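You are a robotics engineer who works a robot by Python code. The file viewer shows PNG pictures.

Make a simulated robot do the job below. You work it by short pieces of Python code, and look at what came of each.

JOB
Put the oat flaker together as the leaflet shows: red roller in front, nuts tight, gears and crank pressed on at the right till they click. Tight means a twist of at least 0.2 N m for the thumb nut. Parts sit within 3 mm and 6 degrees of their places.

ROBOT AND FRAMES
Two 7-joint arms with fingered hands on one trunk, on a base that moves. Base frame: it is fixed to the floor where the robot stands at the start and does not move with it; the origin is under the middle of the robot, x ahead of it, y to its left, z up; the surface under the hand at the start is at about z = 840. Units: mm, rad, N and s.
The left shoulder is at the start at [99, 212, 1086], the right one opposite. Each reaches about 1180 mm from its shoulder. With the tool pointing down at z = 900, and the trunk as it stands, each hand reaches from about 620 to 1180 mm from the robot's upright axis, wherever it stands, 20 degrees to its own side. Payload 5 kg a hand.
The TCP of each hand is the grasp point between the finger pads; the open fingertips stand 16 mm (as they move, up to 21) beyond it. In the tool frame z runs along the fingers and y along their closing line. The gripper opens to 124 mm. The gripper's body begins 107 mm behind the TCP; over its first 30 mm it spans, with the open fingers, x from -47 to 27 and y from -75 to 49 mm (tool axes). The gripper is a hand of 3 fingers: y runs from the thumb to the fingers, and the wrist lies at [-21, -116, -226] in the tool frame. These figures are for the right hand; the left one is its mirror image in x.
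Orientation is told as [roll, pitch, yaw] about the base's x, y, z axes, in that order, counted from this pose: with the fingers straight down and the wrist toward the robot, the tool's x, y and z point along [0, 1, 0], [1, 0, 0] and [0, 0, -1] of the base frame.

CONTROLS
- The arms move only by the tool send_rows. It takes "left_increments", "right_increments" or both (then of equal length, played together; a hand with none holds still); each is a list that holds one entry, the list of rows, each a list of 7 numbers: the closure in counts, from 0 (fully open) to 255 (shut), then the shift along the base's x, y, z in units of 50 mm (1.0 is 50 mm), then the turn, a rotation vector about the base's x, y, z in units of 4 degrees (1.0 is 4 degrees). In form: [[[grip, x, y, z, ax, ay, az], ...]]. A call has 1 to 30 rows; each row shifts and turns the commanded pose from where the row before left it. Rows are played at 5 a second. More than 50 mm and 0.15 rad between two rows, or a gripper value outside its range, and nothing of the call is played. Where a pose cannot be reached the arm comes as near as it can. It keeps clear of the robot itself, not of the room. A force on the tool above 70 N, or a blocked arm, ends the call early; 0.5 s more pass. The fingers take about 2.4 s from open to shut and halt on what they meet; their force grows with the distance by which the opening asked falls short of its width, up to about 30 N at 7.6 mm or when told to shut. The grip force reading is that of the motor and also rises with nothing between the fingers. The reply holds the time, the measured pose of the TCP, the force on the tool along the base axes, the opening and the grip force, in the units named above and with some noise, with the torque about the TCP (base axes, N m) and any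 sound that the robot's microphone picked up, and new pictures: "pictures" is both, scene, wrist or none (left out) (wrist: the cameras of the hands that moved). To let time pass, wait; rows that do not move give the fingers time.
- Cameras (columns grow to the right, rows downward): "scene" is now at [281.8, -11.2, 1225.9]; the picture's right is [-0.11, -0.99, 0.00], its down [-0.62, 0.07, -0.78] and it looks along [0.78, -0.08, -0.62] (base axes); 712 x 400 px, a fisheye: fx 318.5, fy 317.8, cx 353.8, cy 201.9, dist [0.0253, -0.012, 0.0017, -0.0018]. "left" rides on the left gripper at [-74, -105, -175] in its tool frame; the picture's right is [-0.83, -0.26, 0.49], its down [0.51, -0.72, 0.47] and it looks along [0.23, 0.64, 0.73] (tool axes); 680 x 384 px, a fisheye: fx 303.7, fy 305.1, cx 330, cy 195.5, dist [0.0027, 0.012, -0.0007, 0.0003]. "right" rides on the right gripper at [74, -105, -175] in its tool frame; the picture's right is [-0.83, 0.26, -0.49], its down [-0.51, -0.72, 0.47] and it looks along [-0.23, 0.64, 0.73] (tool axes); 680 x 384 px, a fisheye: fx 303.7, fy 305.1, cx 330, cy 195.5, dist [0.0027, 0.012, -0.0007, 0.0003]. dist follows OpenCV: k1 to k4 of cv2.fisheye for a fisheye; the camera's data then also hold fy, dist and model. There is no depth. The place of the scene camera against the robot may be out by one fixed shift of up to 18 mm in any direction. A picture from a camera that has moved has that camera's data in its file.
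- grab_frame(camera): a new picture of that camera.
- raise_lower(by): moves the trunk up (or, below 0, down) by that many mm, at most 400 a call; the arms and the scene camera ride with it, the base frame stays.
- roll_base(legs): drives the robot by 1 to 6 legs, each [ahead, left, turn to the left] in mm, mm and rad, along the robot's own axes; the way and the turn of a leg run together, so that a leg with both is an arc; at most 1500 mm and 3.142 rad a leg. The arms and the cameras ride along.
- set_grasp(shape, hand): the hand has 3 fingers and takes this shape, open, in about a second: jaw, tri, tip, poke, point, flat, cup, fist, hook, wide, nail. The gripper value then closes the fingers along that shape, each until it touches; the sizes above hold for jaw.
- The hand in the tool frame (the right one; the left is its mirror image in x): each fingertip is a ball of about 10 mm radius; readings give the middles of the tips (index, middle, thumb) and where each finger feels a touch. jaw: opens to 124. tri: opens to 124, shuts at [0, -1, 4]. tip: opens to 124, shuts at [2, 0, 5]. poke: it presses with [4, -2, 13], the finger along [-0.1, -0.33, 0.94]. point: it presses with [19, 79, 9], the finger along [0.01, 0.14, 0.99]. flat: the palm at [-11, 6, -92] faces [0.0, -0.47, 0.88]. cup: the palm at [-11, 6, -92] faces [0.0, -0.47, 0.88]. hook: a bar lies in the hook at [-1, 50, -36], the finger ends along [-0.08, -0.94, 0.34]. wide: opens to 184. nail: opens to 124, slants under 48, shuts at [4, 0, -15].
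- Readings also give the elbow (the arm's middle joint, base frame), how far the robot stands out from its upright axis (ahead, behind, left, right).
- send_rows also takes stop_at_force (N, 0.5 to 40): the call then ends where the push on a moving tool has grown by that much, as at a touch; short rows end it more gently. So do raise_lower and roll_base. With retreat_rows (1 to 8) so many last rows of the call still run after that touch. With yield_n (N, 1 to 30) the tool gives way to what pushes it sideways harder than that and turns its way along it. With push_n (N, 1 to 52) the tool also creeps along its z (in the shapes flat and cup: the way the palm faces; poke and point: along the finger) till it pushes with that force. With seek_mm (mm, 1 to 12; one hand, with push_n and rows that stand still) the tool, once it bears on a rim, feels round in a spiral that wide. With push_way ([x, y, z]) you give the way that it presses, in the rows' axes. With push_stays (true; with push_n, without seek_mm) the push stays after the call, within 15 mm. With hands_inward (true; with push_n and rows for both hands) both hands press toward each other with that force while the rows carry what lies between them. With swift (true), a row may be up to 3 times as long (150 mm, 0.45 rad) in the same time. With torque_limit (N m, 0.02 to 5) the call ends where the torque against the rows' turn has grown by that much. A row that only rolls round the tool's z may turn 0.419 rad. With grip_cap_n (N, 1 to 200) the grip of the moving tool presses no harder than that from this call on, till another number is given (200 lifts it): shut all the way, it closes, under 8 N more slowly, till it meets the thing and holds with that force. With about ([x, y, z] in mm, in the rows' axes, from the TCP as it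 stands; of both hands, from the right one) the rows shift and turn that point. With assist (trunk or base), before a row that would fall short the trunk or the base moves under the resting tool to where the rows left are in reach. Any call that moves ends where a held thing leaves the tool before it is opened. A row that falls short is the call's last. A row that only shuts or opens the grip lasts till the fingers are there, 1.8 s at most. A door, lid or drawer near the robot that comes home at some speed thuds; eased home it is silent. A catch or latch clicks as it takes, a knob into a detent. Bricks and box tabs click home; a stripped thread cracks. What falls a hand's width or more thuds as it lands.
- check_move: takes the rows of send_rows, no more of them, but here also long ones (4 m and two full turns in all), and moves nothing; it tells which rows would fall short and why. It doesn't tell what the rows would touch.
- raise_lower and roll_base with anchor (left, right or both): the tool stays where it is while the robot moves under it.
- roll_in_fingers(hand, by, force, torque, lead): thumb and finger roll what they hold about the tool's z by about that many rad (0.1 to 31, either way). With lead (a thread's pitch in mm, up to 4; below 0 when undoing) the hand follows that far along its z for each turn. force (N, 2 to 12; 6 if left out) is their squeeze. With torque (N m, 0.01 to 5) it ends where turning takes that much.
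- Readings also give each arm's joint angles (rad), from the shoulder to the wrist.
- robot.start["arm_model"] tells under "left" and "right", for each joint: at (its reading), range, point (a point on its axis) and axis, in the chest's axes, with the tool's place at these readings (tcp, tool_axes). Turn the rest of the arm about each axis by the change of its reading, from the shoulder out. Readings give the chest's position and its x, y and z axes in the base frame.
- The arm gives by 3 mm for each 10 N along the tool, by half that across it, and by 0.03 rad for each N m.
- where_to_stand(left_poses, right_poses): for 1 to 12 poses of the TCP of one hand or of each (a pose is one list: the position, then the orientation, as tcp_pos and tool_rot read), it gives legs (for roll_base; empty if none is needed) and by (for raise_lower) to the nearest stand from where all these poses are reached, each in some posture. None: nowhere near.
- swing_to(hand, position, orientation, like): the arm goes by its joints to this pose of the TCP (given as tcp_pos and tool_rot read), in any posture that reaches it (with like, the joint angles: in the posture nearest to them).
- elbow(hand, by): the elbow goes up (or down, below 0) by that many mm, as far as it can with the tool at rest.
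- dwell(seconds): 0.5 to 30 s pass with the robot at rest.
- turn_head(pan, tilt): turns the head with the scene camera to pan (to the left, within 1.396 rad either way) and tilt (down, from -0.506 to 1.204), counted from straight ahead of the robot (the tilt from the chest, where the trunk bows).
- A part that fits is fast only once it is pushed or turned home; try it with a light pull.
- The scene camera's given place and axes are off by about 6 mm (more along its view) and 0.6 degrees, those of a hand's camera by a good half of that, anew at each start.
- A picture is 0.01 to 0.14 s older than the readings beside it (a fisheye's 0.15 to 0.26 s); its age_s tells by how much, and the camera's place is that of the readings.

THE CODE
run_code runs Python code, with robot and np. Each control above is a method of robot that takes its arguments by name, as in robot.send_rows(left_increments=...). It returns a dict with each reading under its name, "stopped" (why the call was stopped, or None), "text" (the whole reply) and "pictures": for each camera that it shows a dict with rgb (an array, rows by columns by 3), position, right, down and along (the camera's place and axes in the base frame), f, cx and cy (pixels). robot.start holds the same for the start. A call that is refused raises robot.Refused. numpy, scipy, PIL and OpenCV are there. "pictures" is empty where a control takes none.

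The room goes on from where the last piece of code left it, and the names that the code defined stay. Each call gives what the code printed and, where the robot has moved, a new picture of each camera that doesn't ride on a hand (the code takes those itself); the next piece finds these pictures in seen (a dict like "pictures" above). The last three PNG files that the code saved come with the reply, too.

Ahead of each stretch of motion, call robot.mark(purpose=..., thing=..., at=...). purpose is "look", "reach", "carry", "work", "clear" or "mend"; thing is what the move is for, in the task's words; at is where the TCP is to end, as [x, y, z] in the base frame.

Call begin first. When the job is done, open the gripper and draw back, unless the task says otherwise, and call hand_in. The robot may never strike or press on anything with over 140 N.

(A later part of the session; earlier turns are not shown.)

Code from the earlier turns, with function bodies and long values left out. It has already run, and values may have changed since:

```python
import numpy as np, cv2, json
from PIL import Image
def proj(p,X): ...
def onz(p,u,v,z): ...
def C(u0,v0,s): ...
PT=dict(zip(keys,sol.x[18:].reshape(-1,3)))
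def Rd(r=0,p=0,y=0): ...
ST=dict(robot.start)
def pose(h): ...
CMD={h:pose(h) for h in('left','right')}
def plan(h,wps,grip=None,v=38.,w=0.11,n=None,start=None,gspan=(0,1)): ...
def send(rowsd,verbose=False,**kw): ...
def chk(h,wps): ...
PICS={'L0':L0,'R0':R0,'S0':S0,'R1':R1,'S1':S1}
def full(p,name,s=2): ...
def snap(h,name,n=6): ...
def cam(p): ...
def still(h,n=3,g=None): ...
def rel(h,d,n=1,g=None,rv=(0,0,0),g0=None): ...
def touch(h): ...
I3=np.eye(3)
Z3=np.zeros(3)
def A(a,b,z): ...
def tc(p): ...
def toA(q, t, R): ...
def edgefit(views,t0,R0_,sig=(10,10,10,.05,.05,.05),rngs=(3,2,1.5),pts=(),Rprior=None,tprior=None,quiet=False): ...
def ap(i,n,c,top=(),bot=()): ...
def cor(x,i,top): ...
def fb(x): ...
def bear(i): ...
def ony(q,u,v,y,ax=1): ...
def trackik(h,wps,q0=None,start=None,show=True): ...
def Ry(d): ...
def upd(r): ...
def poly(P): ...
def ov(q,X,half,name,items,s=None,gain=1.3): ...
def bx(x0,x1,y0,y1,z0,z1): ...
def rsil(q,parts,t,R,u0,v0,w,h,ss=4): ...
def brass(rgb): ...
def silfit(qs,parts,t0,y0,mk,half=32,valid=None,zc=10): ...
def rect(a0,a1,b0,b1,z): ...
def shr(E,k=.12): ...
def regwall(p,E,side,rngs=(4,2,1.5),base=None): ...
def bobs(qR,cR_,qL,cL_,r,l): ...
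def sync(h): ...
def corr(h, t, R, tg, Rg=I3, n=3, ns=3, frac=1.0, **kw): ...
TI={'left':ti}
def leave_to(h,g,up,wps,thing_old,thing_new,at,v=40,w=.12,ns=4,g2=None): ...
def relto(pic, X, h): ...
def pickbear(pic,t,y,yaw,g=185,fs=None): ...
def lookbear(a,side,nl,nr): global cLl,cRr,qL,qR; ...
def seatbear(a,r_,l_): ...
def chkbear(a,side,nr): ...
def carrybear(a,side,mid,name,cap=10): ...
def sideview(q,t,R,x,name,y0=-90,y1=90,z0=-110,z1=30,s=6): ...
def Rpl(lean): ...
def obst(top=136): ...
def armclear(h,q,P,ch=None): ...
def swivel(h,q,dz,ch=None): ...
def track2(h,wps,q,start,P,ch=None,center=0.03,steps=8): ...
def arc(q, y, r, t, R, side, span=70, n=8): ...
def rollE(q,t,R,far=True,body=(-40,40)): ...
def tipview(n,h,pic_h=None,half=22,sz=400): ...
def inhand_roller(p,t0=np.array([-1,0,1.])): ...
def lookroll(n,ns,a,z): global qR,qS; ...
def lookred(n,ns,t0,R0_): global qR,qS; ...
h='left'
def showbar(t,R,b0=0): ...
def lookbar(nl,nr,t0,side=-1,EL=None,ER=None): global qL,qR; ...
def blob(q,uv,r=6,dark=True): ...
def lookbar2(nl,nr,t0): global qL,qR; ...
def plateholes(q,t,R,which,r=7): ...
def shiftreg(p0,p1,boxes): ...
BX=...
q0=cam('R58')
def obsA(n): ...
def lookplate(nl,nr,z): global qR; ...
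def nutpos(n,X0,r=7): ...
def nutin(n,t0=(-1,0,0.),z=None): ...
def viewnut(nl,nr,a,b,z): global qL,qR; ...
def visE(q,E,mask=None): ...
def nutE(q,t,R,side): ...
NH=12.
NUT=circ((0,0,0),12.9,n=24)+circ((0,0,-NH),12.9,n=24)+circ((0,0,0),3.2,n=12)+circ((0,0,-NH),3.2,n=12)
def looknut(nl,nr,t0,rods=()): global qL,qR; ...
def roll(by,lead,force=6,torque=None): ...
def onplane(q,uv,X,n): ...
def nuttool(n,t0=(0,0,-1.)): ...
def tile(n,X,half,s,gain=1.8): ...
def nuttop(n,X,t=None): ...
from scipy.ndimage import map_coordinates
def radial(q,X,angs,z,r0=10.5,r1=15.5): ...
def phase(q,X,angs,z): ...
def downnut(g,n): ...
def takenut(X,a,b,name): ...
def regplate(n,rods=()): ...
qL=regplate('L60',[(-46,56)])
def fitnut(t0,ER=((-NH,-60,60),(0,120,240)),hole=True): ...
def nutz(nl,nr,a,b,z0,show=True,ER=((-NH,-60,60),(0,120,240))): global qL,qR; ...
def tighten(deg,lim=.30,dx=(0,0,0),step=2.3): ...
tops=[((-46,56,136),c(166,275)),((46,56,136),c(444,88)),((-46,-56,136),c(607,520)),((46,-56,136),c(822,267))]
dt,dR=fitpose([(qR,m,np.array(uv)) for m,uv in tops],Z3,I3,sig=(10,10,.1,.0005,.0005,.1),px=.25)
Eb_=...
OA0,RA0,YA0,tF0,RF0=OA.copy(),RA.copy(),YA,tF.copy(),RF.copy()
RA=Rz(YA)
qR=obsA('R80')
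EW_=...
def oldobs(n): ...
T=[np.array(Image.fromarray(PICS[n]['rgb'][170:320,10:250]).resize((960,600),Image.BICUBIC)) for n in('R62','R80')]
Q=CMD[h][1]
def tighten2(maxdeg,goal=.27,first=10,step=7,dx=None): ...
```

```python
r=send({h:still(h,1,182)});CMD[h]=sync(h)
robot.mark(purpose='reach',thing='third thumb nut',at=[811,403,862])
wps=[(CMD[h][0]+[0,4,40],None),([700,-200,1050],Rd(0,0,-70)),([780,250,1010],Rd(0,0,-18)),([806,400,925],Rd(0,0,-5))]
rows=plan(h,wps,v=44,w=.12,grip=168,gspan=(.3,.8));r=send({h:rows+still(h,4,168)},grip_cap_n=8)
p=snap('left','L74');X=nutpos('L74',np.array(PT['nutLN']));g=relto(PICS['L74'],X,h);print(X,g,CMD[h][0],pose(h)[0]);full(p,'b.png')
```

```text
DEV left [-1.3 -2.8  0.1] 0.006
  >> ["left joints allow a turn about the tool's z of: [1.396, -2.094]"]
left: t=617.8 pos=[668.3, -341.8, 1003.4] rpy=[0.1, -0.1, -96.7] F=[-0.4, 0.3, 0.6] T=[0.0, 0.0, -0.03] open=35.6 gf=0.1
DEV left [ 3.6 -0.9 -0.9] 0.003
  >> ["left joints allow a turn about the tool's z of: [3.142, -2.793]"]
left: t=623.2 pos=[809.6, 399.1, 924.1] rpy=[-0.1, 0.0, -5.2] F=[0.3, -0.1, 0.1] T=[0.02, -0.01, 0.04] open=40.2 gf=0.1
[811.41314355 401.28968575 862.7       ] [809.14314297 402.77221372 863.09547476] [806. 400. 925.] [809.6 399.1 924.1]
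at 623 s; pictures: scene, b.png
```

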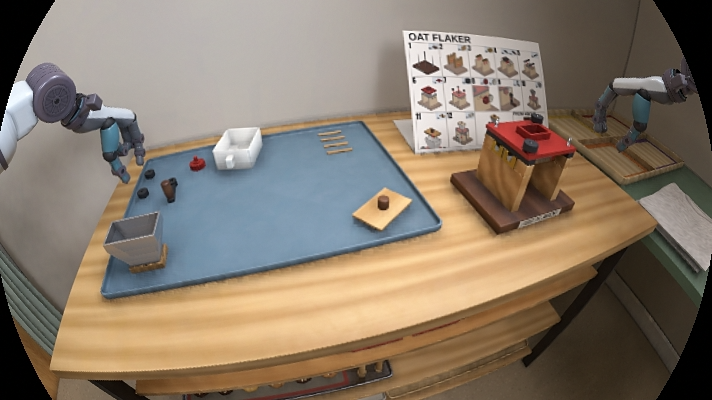

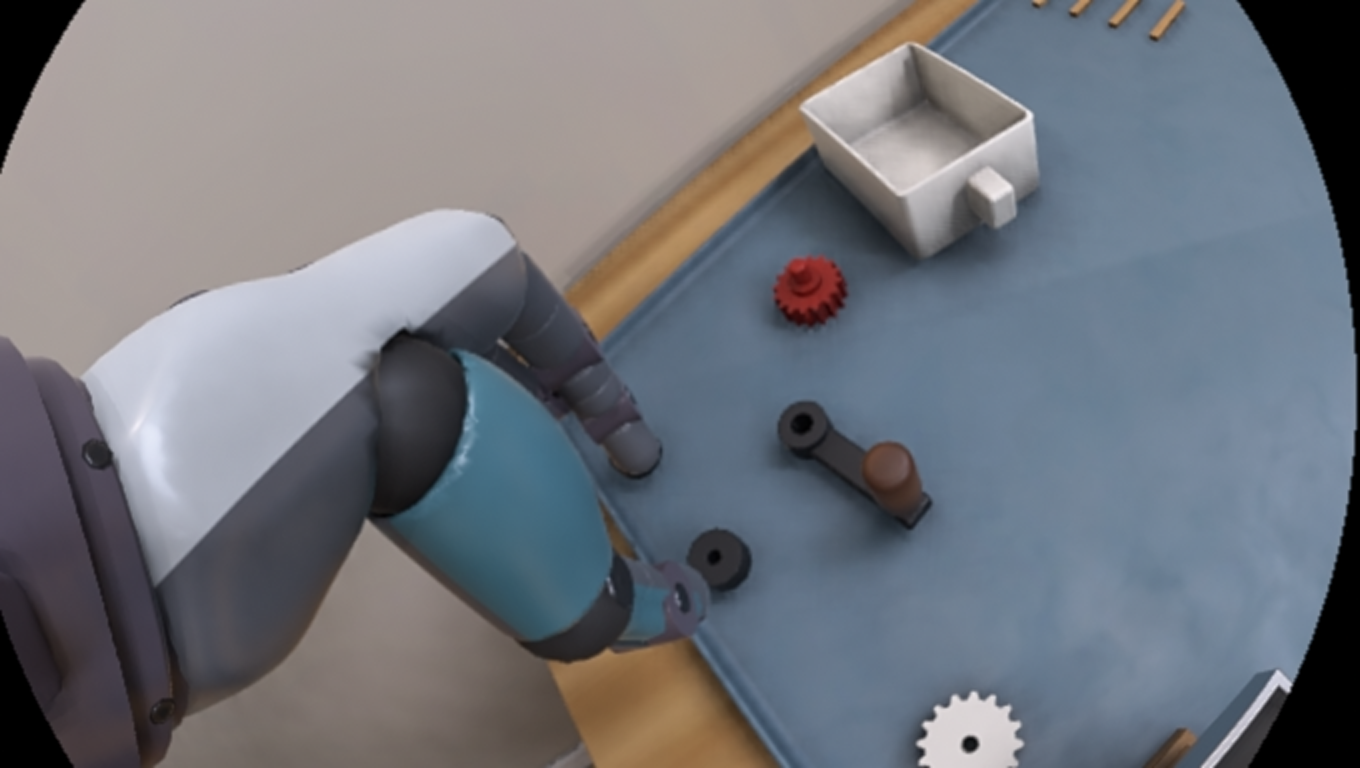

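```python
print(onz(cam('L74'),*C(0,0,2)(705,645),855).round())
X=downnut(g,'L75')
```

```text
[781. 424. 855.]
DEV left [ 2.5 -0.  -1.3] 0.003
  >> ["left joints allow a turn about the tool's z of: [3.142, -2.618]"]
left: t=624.8 pos=[812.2, 403.7, 871.7] rpy=[-0.1, 0.0, -5.2] F=[-0.1, 0.3, -0.1] T=[-0.03, 0.03, 0.02] open=40.2 gf=0.2
  >> ["left joints allow a turn about the tool's z of: [3.142, -2.618]"]
left: t=626.3 pos=[811.4, 404.2, 862.3] rpy=[-0.1, 0.0, -5.2] F=[-0.4, 0.5, -0.6] T=[0.02, 0.02, -0.01] open=40.2 gf=0.0
left {'left_fingertips': [[-0.9, 32.1, 4.0], [13.3, -4.1, -57.2], [0.0, -30.4, 3.8]]}
nut top in tool [-2.7  1.4 -0.5]
a.png u0,v0,s 287 214 8
at 626 s; pictures: scene, a.png
```

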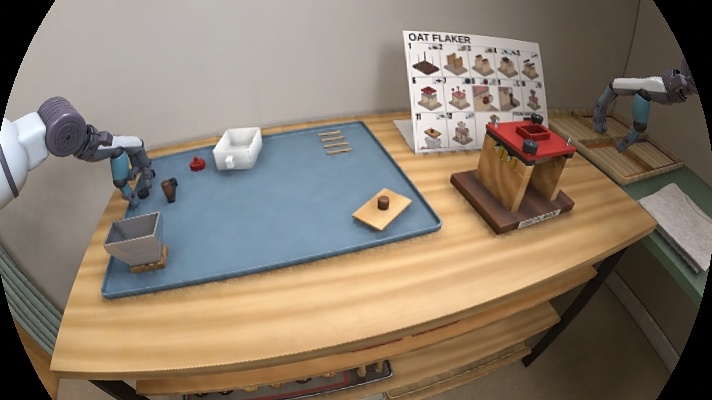

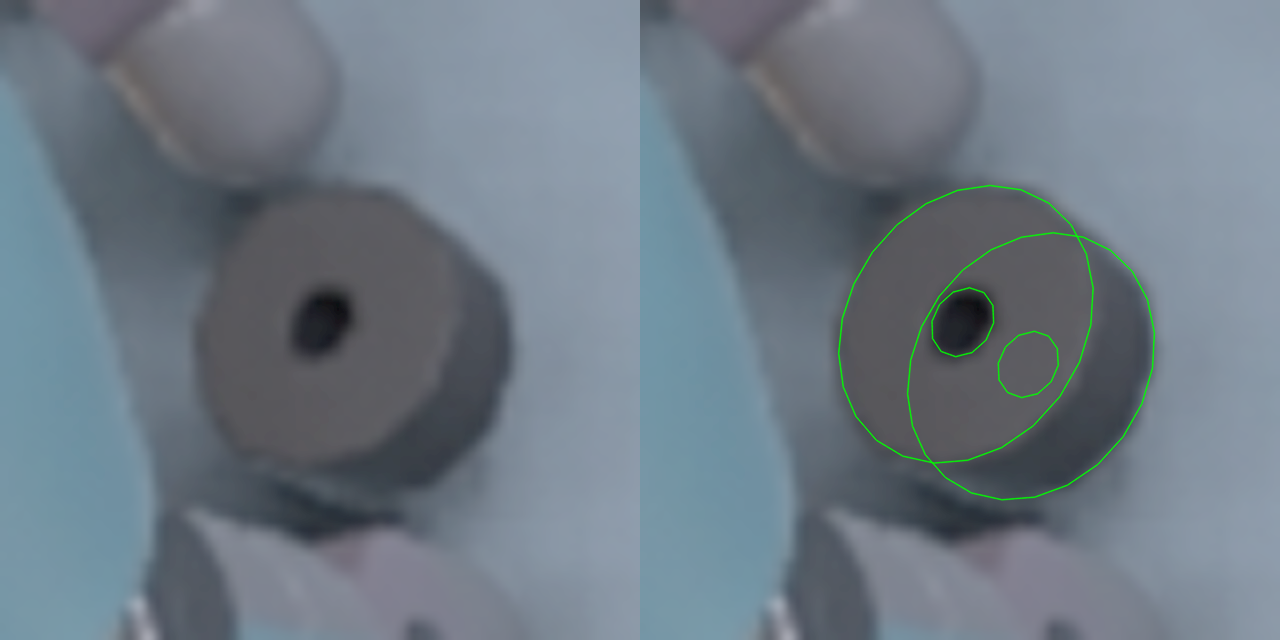

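```python
takenut(X,-46,-56,'third thumb nut')
Rh=Rd(0,0,-56);ph=A(-46,-56,157.5)-Rh@TI[h];print(ph);p0=CMD[h][0]
wps=[(p0+[-5,-25,70],Rd(0,0,-8)),([750,0,1040],Rd(0,0,-30)),([700,-330,1046],Rd(0,0,-52)),(ph+[0,30,12],Rd(0,0,-55)),(ph,Rh)]
chk(h,wps)
r=send({h:plan(h,wps,v=44,w=.11)+still(h,4)});touch(h)
def looknut(nl,nr,t0,rods=(),ER=((-NH,-60,60),(0,120,240))):
    global qR,qL
    snap('left',nl);snap('right',nr);qR=obsA(nr)
    try:
        sh=np.array(shiftreg(PICS['R58'],PICS[nr],[BX[6],BX[7],BX[9],(300,60,20)]))[:,2:4];sh=np.median(sh,0);print('shift',sh)
        qR['cx']=qR['cx']+sh[0];qR['cy']=qR['cy']+sh[1]
    except Exception as e:print('no shift')
    qL=regplate(nl,rods);return fitnut(t0,ER)
t,R=looknut('L76','R81',[-46,-56,157.5],[(-46,-56)]);full(PICS['L76'],'c.png')
```

```text
>> ["left joints allow a turn about the tool's z of: [3.142, -2.618]"]
left: t=628.0 pos=[812.1, 402.1, 861.6] rpy=[-0.1, 0.0, -5.2] F=[-0.5, -0.3, 0.4] T=[0.01, 0.03, 0.02] open=23.8 gf=7.9
left {'left_fingertips': [[-2.0, 19.3, 5.0], [13.4, -4.9, -61.3], [0.7, -22.5, 2.9]], 'left_touch': [[-1.9, 11.7, 5.0], None, [0.4, -12.9, 2.4]]}
DEV left [ 0.1  2.4 -0.6] 0.003
  >> ["left joints allow a turn about the tool's z of: [3.142, -2.618]"]
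left: t=629.3 pos=[811.5, 404.3, 883.9] rpy=[-0.1, 0.0, -5.2] F=[0.2, 0.1, -0.9] T=[0.0, -0.01, -0.01] open=22.8 gf=7.9
left {'left_fingertips': [[-2.0, 19.3, 5.0], [11.7, -4.2, -71.3], [0.7, -22.5, 2.9]], 'left_touch': [[-1.5, 11.8, 4.9], None, [-0.7, -12.3, 3.4]]}
[ 691.1802374  -450.69227336 1022.62267503]
every row is in reach
left fingertips at the last pose, as now bent (base frame): [[701.0, -467.0, 1017.0], [700.0, -440.0, 1093.0], [680.0, -432.0, 1019.0]]
DEV left [2.1 1.1 1.9] 0.004
  >> ["left joints allow a turn about the tool's z of: [1.047, -1.047]"]
left: t=635.0 pos=[693.3, -449.6, 1024.5] rpy=[0.1, 0.1, -56.2] F=[0.4, 0.4, 0.0] T=[-0.02, 0.01, 0.0] open=22.8 gf=8.0
left {'left_fingertips': [[-2.0, 19.3, 5.0], [13.1, -3.1, -70.3], [-0.5, -21.7, 3.2]], 'left_touch': [[-2.0, 12.3, 5.2], None, [-0.9, -13.0, 3.7]]}
shift [0.09 0.08]
efit t [ 723.9 -387.3  868.9] eul [-0.    0.08 11.06] sd [0.52 0.45 0.49] [0.17 0.15 0.21] n 164 med 0.21
rod foot -46 -56 [ 0.1 -1.4  0. ]
tri [-44.2 -55.1 159.5] [0.2, 0.2]
efit t [-44.5 -55.2 159.5] eul [ 0.1  -3.75 -0.  ] sd [0.21 0.09 0.19] [1.67 1.33 0.06] n 84 med 0.22
top [-44.5 -55.2 159.5] hub [-43.4 -55.1 143.1]
a.png u0,v0,s 131 114 10
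b.png u0,v0,s 293 221 8
at 635 s; pictures: scene, a.png, b.png, c.png
```

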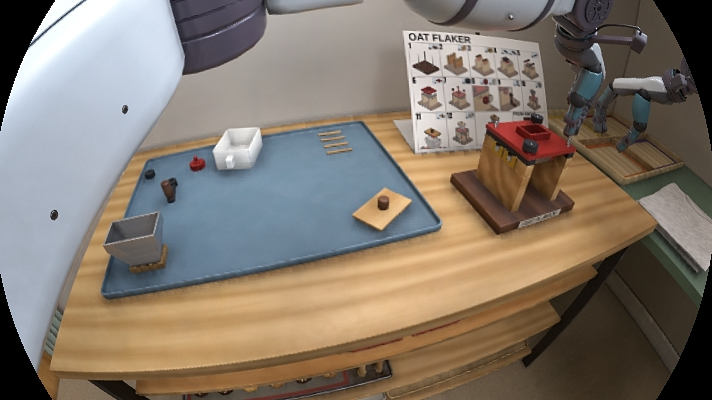

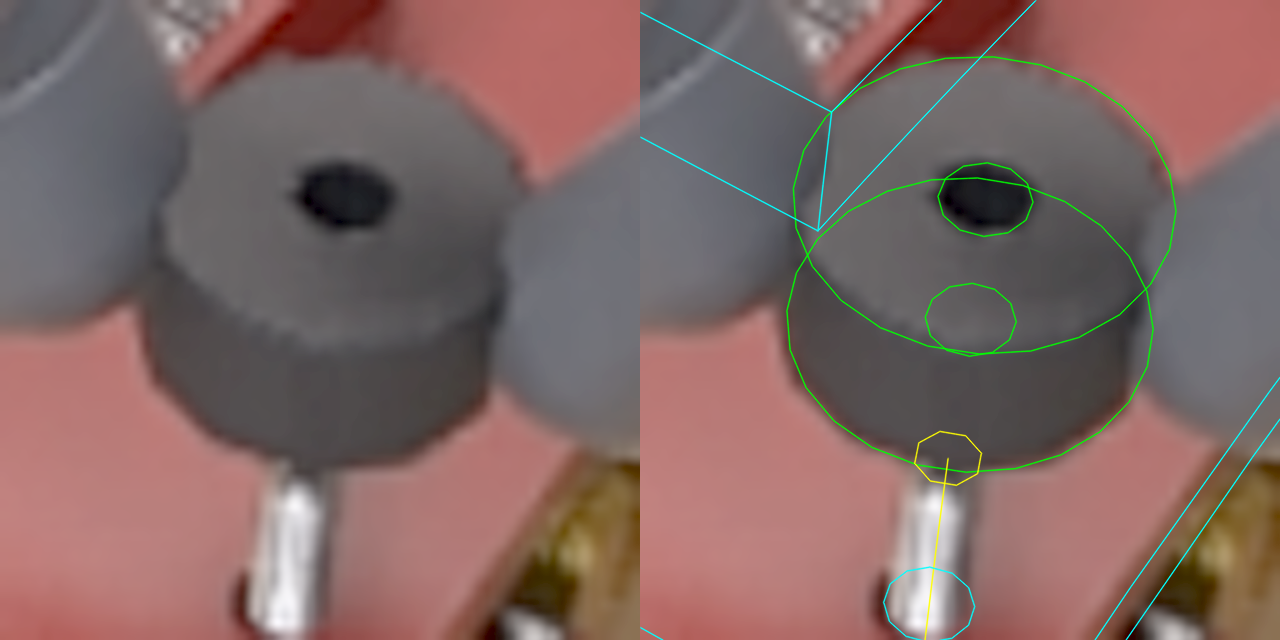

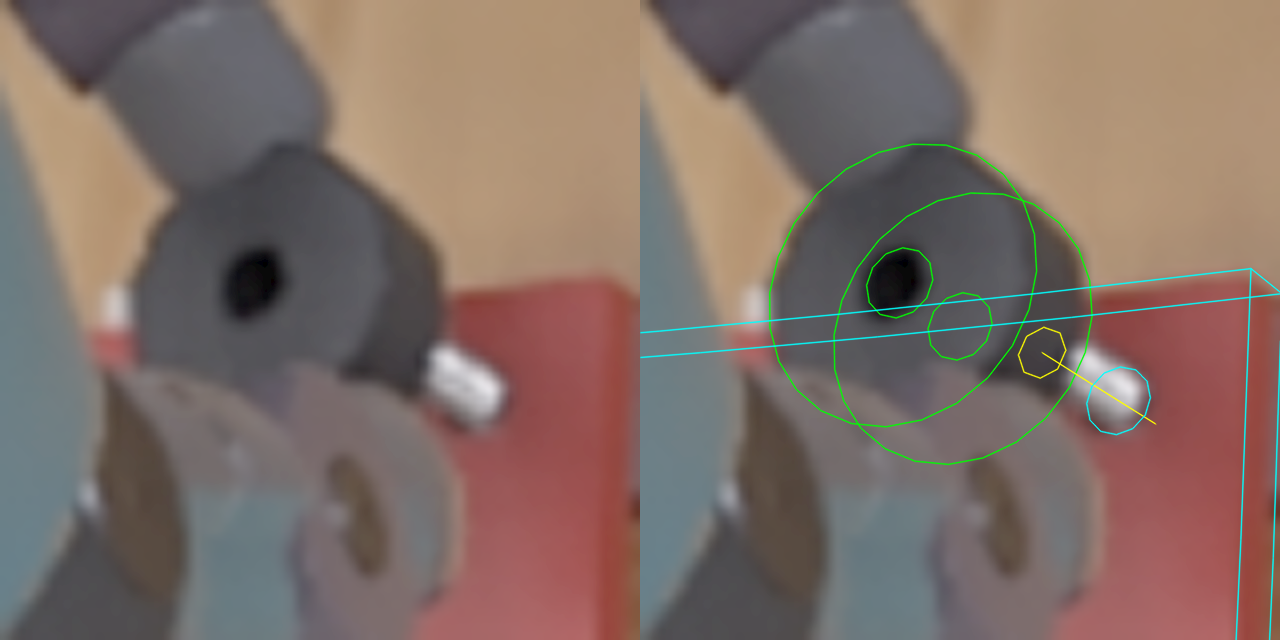

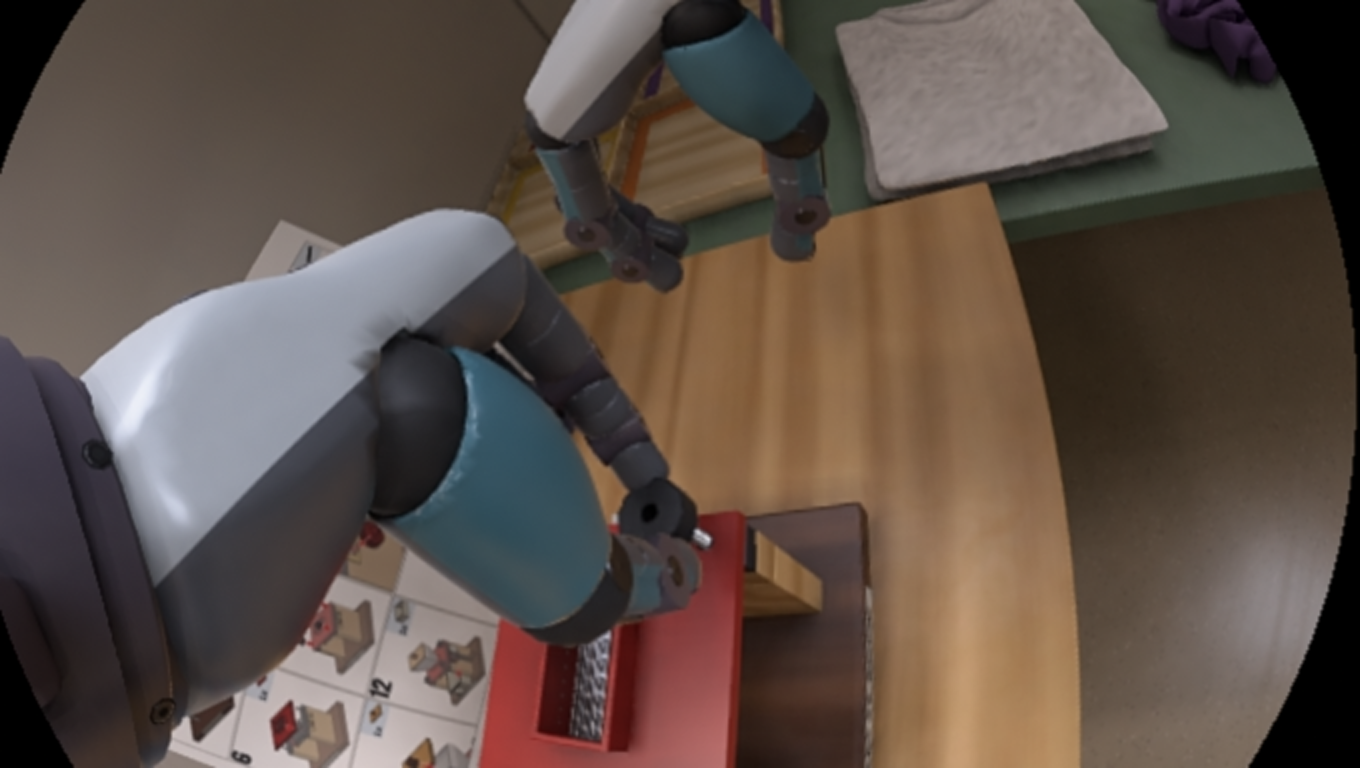

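```python
def anchor(q,a,b):
    # shift the picture so that the rod's visible shank lies on its model line
    g=q['rgb'][...,1].astype(float);P=proj(q,np.array([[a,b,121],[a,b,127]]));d=P[1]-P[0];d/=np.linalg.norm(d);n=np.array([-d[1],d[0]]);s=np.linspace(-7,7,57);prof=0
    for k in np.linspace(0,1,6):
        uv=P[0]+(P[1]-P[0])*k+s[:,None]*n;prof=prof+map_coordinates(g,[uv[:,1],uv[:,0]],order=1)
    w=np.clip((prof-prof.min())/(prof.max()-prof.min())-.2,0,.25);o=(w*s).sum()/w.sum();print('anchor',round(o,2));q['cx']+=o*n[0];q['cy']+=o*n[1]
anchor(qL,-46,-56)
t,R=fitnut([-44.5,-55,159.5])
hub=t+R@[0,0,-8]
r=send({h:plan(h,[(CMD[h][0]+RA@[(-46-hub[0])*.85,(-56-hub[1])*.85,154-t[2]],None)],n=3)+still(h,3)})
snap('left','L77');snap('right','R82');sv=(qR['cx'],qR['cy']);qR=obsA('R82');qR['cx'],qR['cy']=sv;qL=regplate('L77');anchor(qL,-46,-56);t,R=fitnut([-46,-56,154])
```

```text
anchor 1.01
tri [-43.4 -54.8 158.7] [0.3, 0.3]
efit t [-43.8 -54.9 158.7] eul [-0.28 -4.34  0.01] sd [0.21 0.09 0.2 ] [1.74 1.38 0.06] n 83 med 0.3
top [-43.8 -54.9 158.7] hub [-42.6 -54.9 142.4]
a.png u0,v0,s 131 114 10
b.png u0,v0,s 294 221 8
  >> ["left joints allow a turn about the tool's z of: [1.047, -1.047]"]
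left: t=636.3 pos=[688.1, -452.6, 1017.5] rpy=[0.1, -0.1, -56.2] F=[0.3, 0.4, -0.1] T=[0.0, 0.02, -0.02] open=22.8 gf=8.3
efit t [ 723.3 -385.9  869.9] eul [ 0.04  0.08 10.82] sd [0.54 0.44 0.48] [0.16 0.15 0.21] n 175 med 0.21
anchor -2.38
tri [-50.6 -58.6 155.6] [0.2, 0.2]
efit t [-50.7 -58.6 155.5] eul [-0.05 -2.12  0.  ] sd [0.22 0.1  0.22] [1.6  1.32 0.06] n 87 med 0.18
top [-50.7 -58.6 155.5] hub [-50.1 -58.6 139.2]
a.png u0,v0,s 130 126 10
b.png u0,v0,s 293 221 8
at 636 s; pictures: scene, a.png, b.png
```

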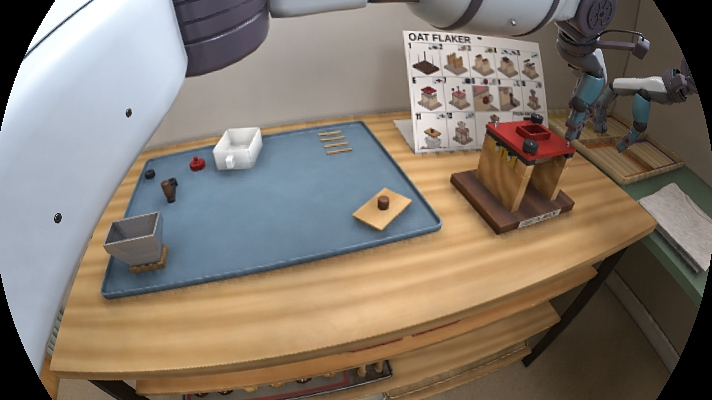

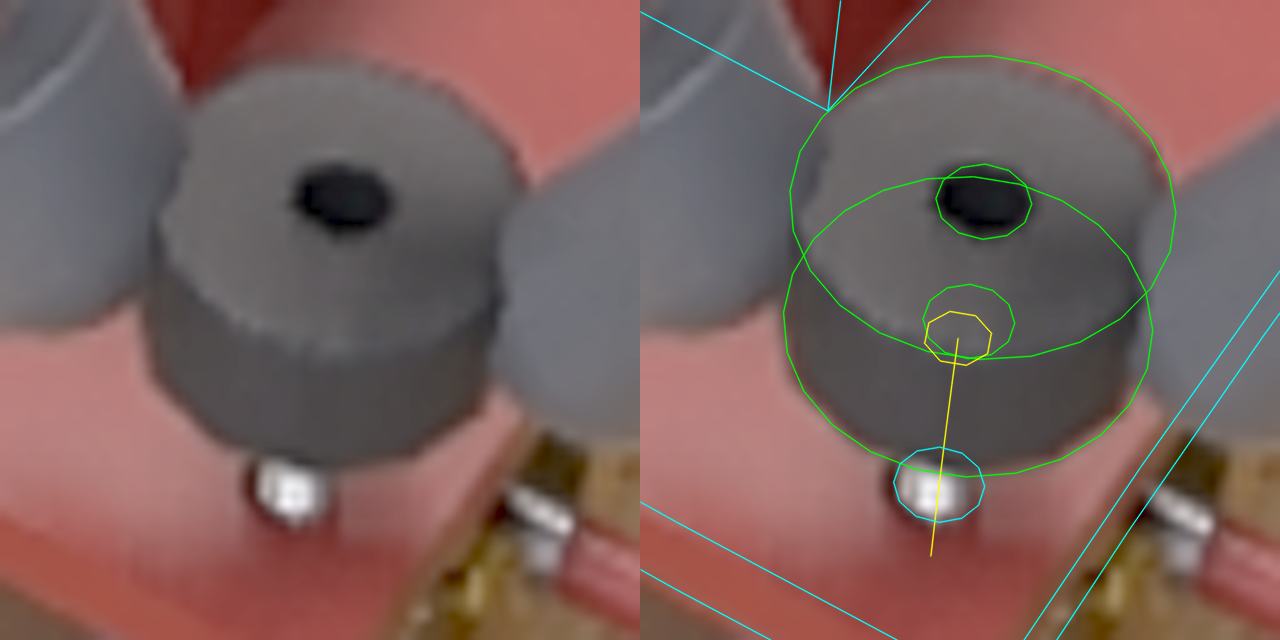

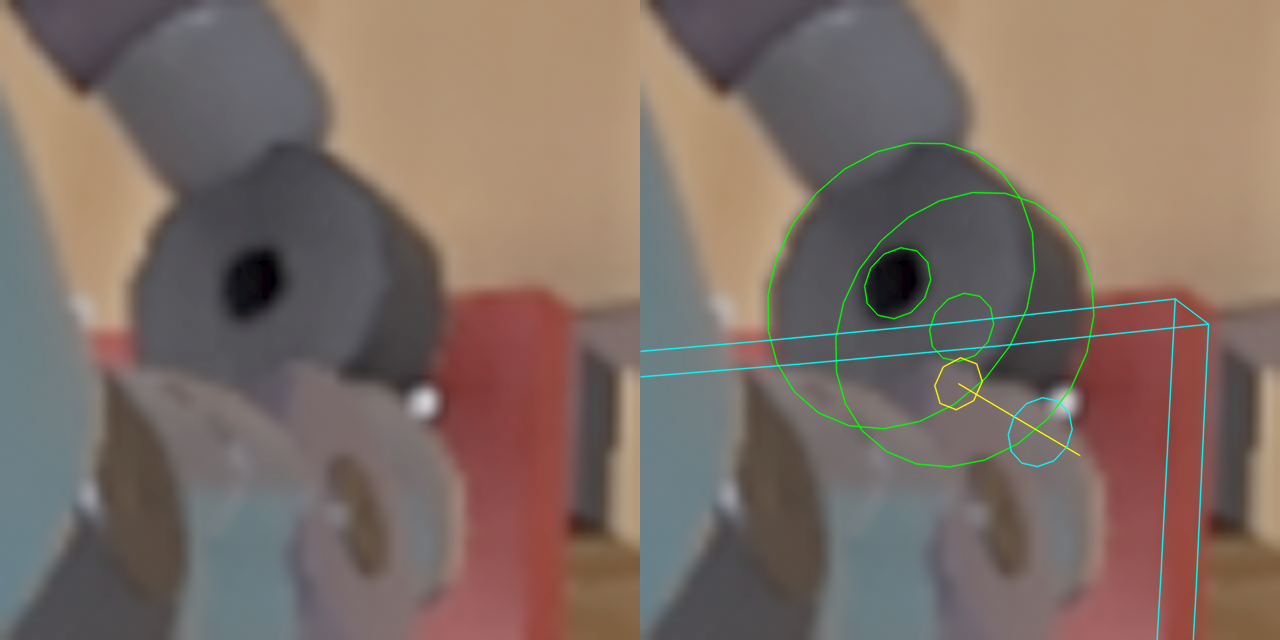

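```python
qL=regplate('L77');P=proj(qL,np.array([[-46,-56,121],[-46,-56,127]]));d=P[1]-P[0];d/=np.linalg.norm(d);qL['cx']+=1.0*-d[1];qL['cy']+=1.0*d[0]
t,R=fitnut([-46,-56,154])
```

```text
efit t [ 723.3 -385.9  869.9] eul [ 0.04  0.08 10.82] sd [0.54 0.44 0.48] [0.16 0.15 0.21] n 175 med 0.21
tri [-48.1 -57.6 153. ] [0.4, 0.4]
efit t [-48.6 -57.6 153. ] eul [-0.98 -4.12  0.04] sd [0.23 0.09 0.22] [1.86 1.51 0.06] n 86 med 0.32
top [-48.6 -57.6 153. ] hub [-47.4 -57.9 136.6]
a.png u0,v0,s 130 126 10
b.png u0,v0,s 294 221 8
at 636 s; pictures: a.png, b.png
```

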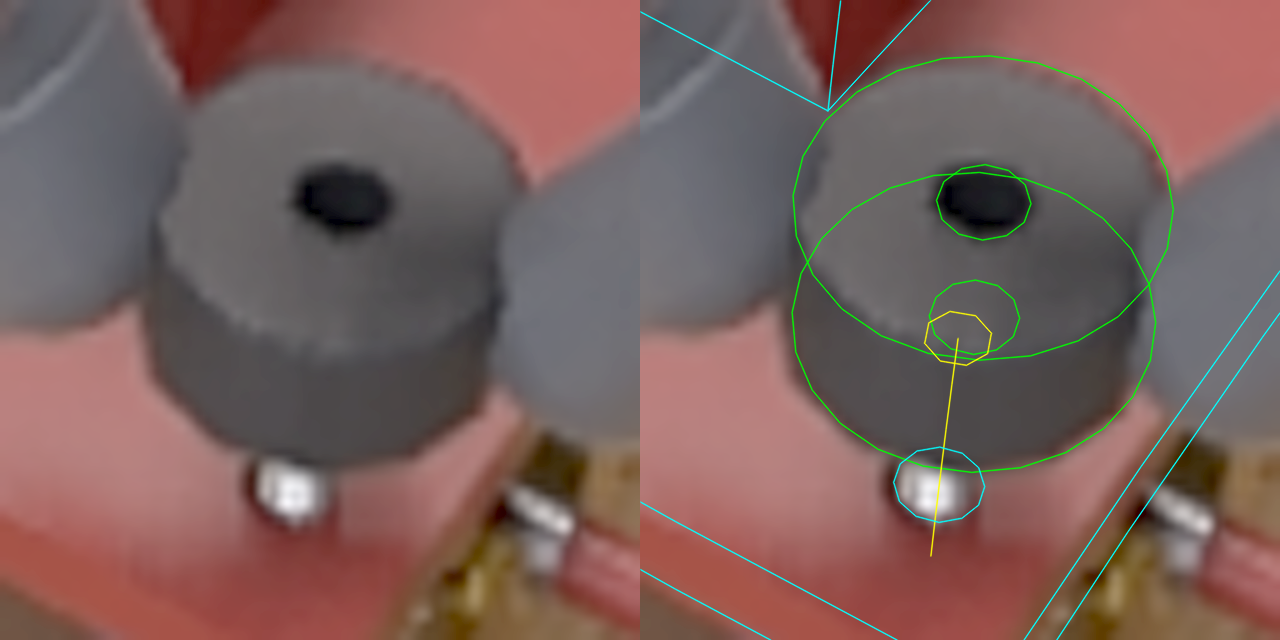

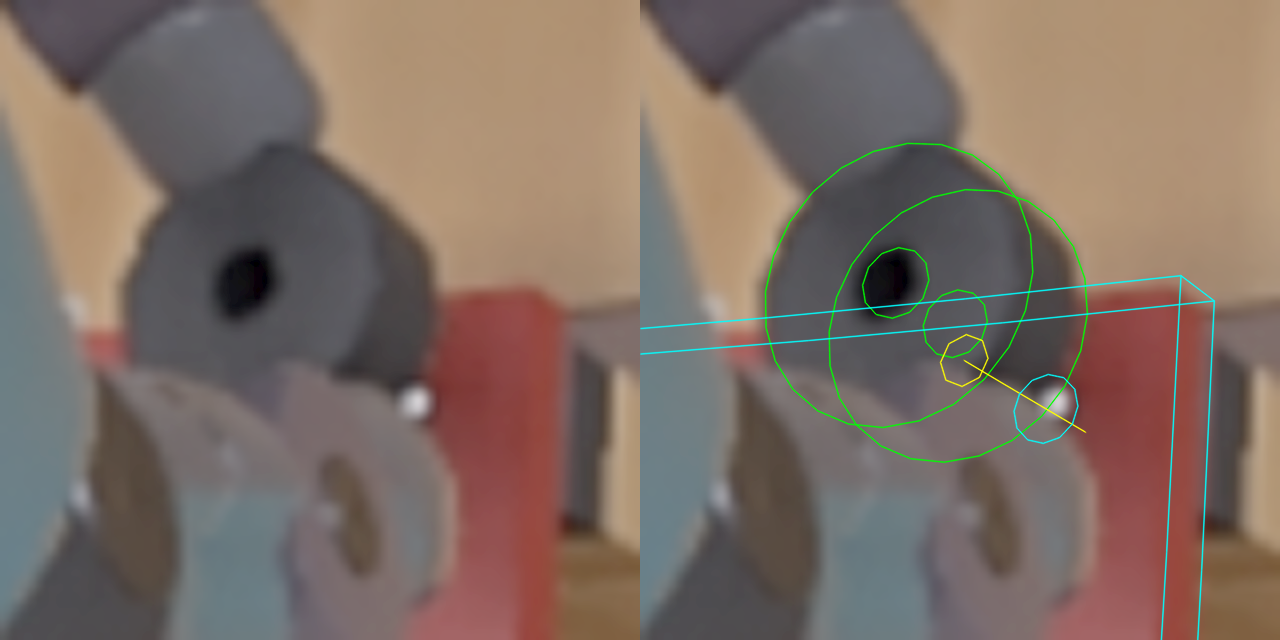

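```python
def look3(nl,nr,t0):
    global qR,qL
    snap('left',nl);snap('right',nr);sv=(qR['cx'],qR['cy']);qR=obsA(nr);qR['cx'],qR['cy']=sv
    qL=regplate(nl);qL['cx']+=1.0*-d[1];qL['cy']+=1.0*d[0];return fitnut(t0)
r=send({h:rel(h,RA@[1.5,1.2,.3],2)+still(h,3)})
t,R=look3('L78','R83',[-46,-56,153.3])
```

```text
>> ["left joints allow a turn about the tool's z of: [1.047, -1.047]"]
left: t=637.4 pos=[689.4, -450.5, 1017.4] rpy=[0.0, -0.1, -56.2] F=[-0.4, -0.3, 0.9] T=[0.03, -0.01, 0.02] open=22.8 gf=7.9
efit t [ 723.1 -386.2  868.9] eul [ 0.03  0.1  10.85] sd [0.54 0.44 0.47] [0.16 0.15 0.2 ] n 177 med 0.17
tri [-46.3 -56.2 151.9] [0.3, 0.3]
efit t [-46.7 -56.2 151.9] eul [-0.76 -4.26  0.03] sd [0.22 0.09 0.21] [1.76 1.39 0.06] n 85 med 0.24
top [-46.7 -56.2 151.9] hub [-45.5 -56.4 135.5]
a.png u0,v0,s 130 124 10
b.png u0,v0,s 293 221 8
at 637 s; pictures: scene, a.png, b.png
```

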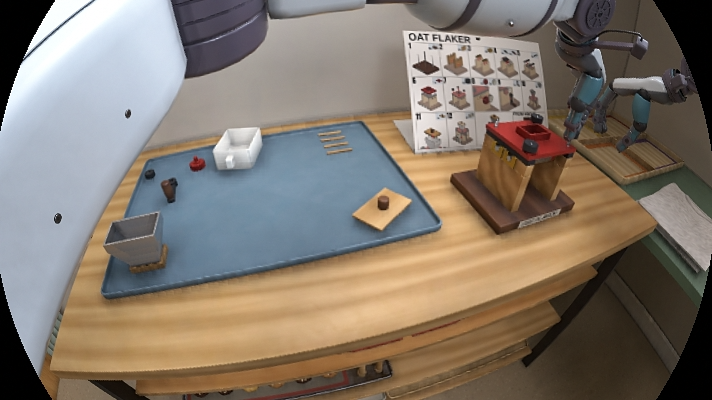

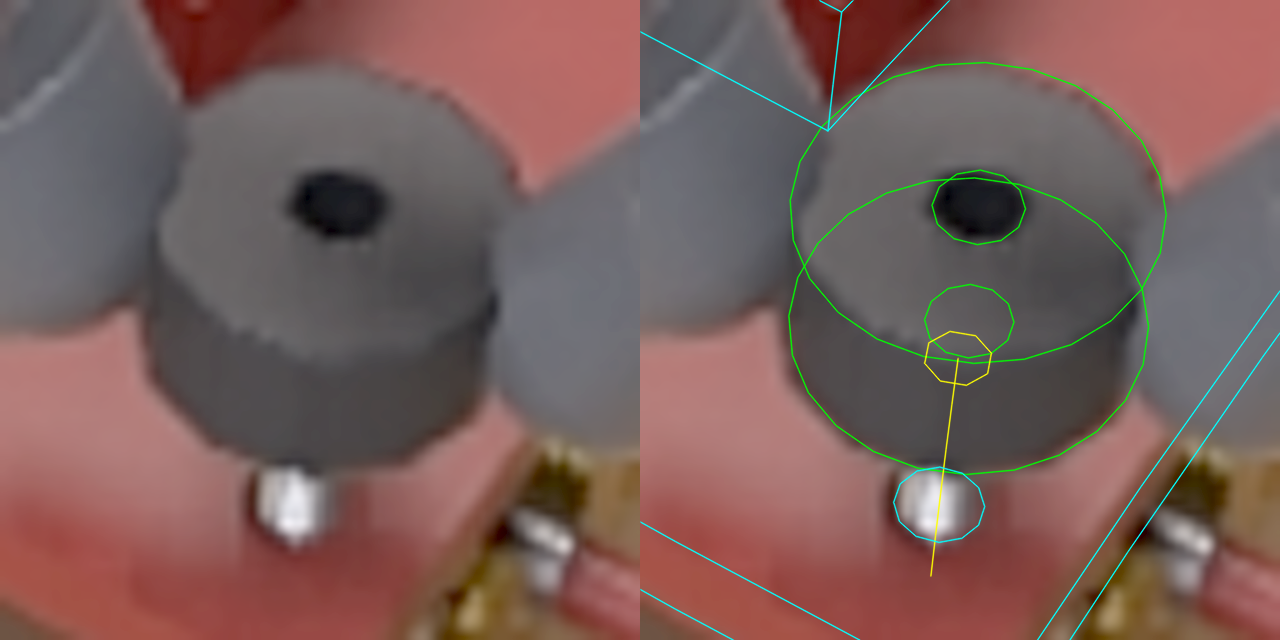

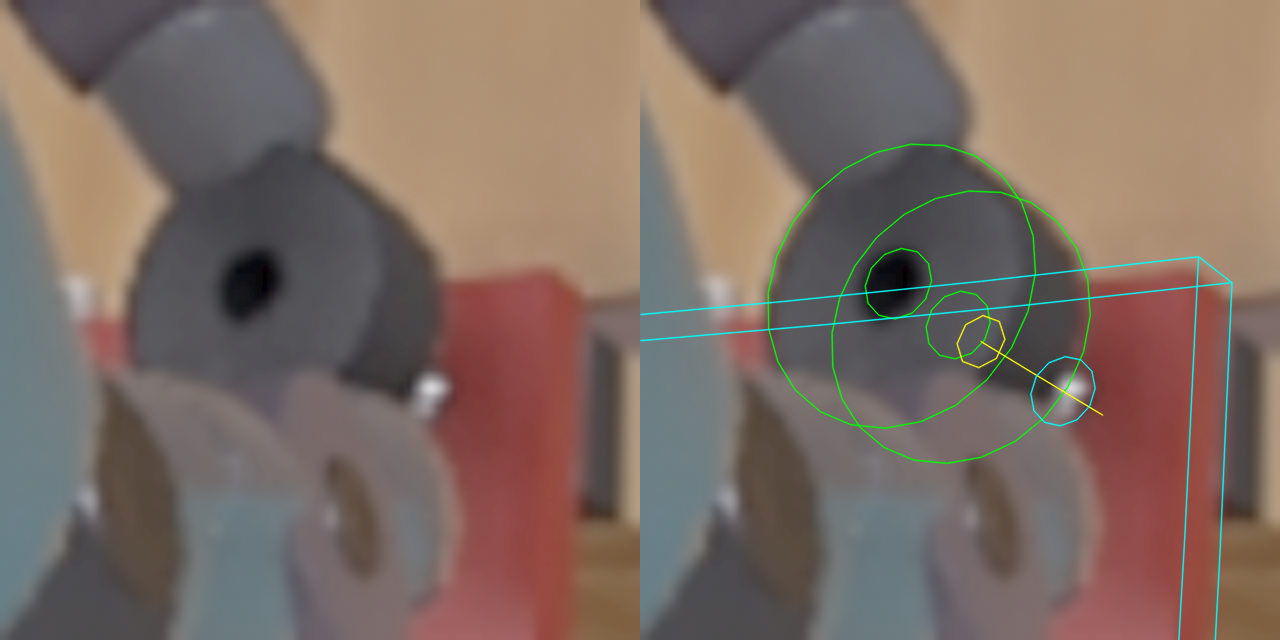

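```python
z0=pose(h)[0][2]
r=send({h:rel(h,[0,0,-4],3)+rel(h,[0,0,-9],6)+still(h,2)},stop_at_force=3)
touch(h);print(z0-pose(h)[0][2])
def nutz(nl,nr,a,b,z0,ER=((-NH,-60,60),(0,120,240))):
    global qR
    snap('right',nr);qR=obsA(nr)
    sh=np.median(np.array(shiftreg(PICS['R58'],PICS[nr],[BX[6],BX[7],BX[9],(300,60,20)]))[:,2:4],0);qR['cx']=qR['cx']+sh[0];qR['cy']=qR['cy']+sh[1]
    X=np.array([a,b,z0],float)
    t,R=edgefit([(qR,nutE(qR,X,I3,ER))],X,I3,sig=(.3,.3,4,.001,.001,.001),rngs=(4,2.5,1.5))
    print('nut top',t.round(2))
    it=[(NUT,t,R,(0,255,0))];ov(qR,t-[0,0,8],32,'a.png',it,s=10,gain=1.7);nuttool(nl,(-.5,-1,-.5))
    return t[2]
z1=nutz('L79','R84',-46,-56,152-(z0-pose(h)[0][2]))
```

```text
>> ["left joints allow a turn about the tool's z of: [1.047, -1.047]", "stopped in row 10 (left hand): the force on the tool changed by as much as was asked; the commanded pose now lies on the row's line, as far along as the tool got"]
STOPPED stopped in row 10 (left hand): the force on the tool changed by as much as was asked; the commanded pose now lies on the row's line, as far along as the tool got
left: t=640.0 pos=[689.9, -450.8, 1004.4] rpy=[0.0, -0.1, -56.2] F=[0.2, -1.3, -0.7] T=[-0.03, -0.01, -0.01] open=21.3 gf=8.2
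left {'left_fingertips': [[-2.2, 17.3, 6.0], [13.1, -3.1, -70.3], [-0.2, -20.3, 3.3]], 'left_touch': [[-1.6, 12.3, 4.9], None, [-0.2, -13.0, 3.2]]}
13.0
efit t [-46.  -56.  140.4] eul [ 0. -0.  0.] sd [0.29 0.26 0.43] [0.06 0.06 0.06] n 36 med 0.25
nut top [-46.03 -56.03 140.38]
a.png u0,v0,s 129 131 10
efit t [-0.6  1.3 -1.1] eul [180.   0.   0.] sd [0.49 0.85 1.09] [0.06 0.06 0.06] n 35 med 0.19
b.png u0,v0,s 284 215 8
at 640 s; pictures: scene, a.png, b.png
```

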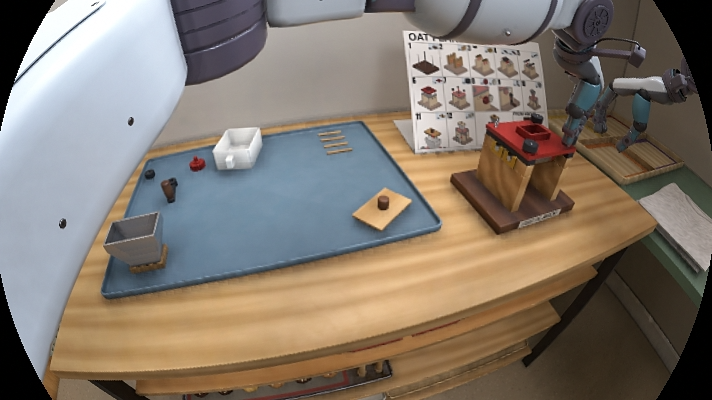

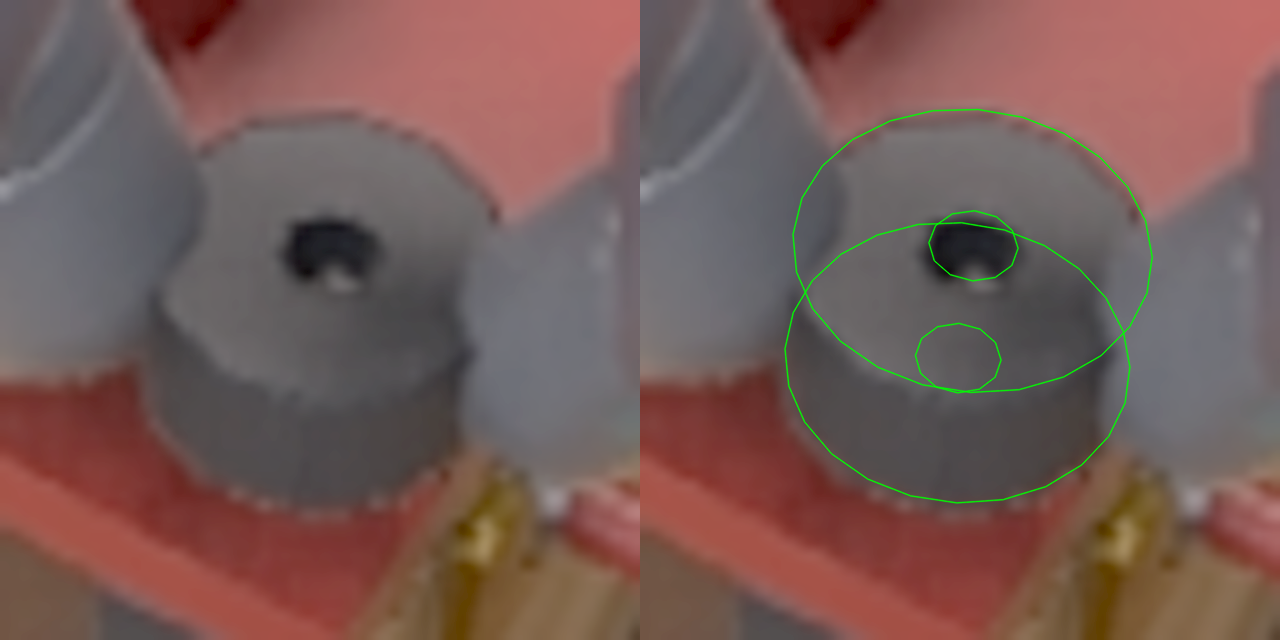

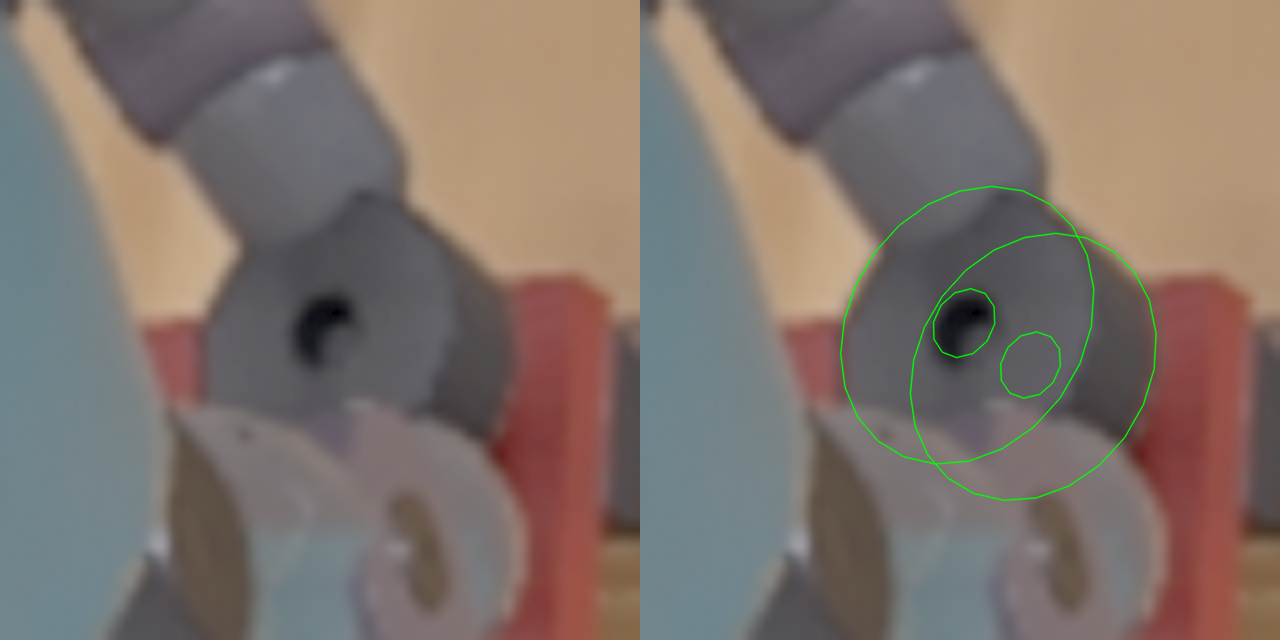

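```python
robot.mark(purpose='work',thing='third thumb nut',at=(CMD[h][0]-[0,0,3]).round().tolist())
r=roll(16.5,1.1,6)
z2=nutz('L80','R85',-46,-56,136.5)
```

```text
['t: 697.3', 'fingers rolled: 16.476', 'strokes: 29'] None
left: t=697.3 pos=[690.8, -449.6, 1004.4] rpy=[0.1, 0.1, -56.2] F=[0.9, -0.4, -0.5] T=[-0.03, 0.0, 0.02] open=28.6 gf=0.1
left {'left_fingertips': [[-2.6, 21.4, 5.5], [12.9, -2.7, -61.9], [1.6, -24.3, 2.8]]}
efit t [-46.1 -56.  136.2] eul [ 0. -0. -0.] sd [0.29 0.26 0.45] [0.06 0.06 0.06] n 40 med 0.34
nut top [-46.06 -56.02 136.19]
a.png u0,v0,s 128 135 10
efit t [-1.9 -0.5 -0.9] eul [180.  -0.   0.] sd [0.49 0.79 1.07] [0.06 0.06 0.06] n 43 med 0.24
b.png u0,v0,s 286 216 8
at 698 s; pictures: scene, a.png, b.png
```

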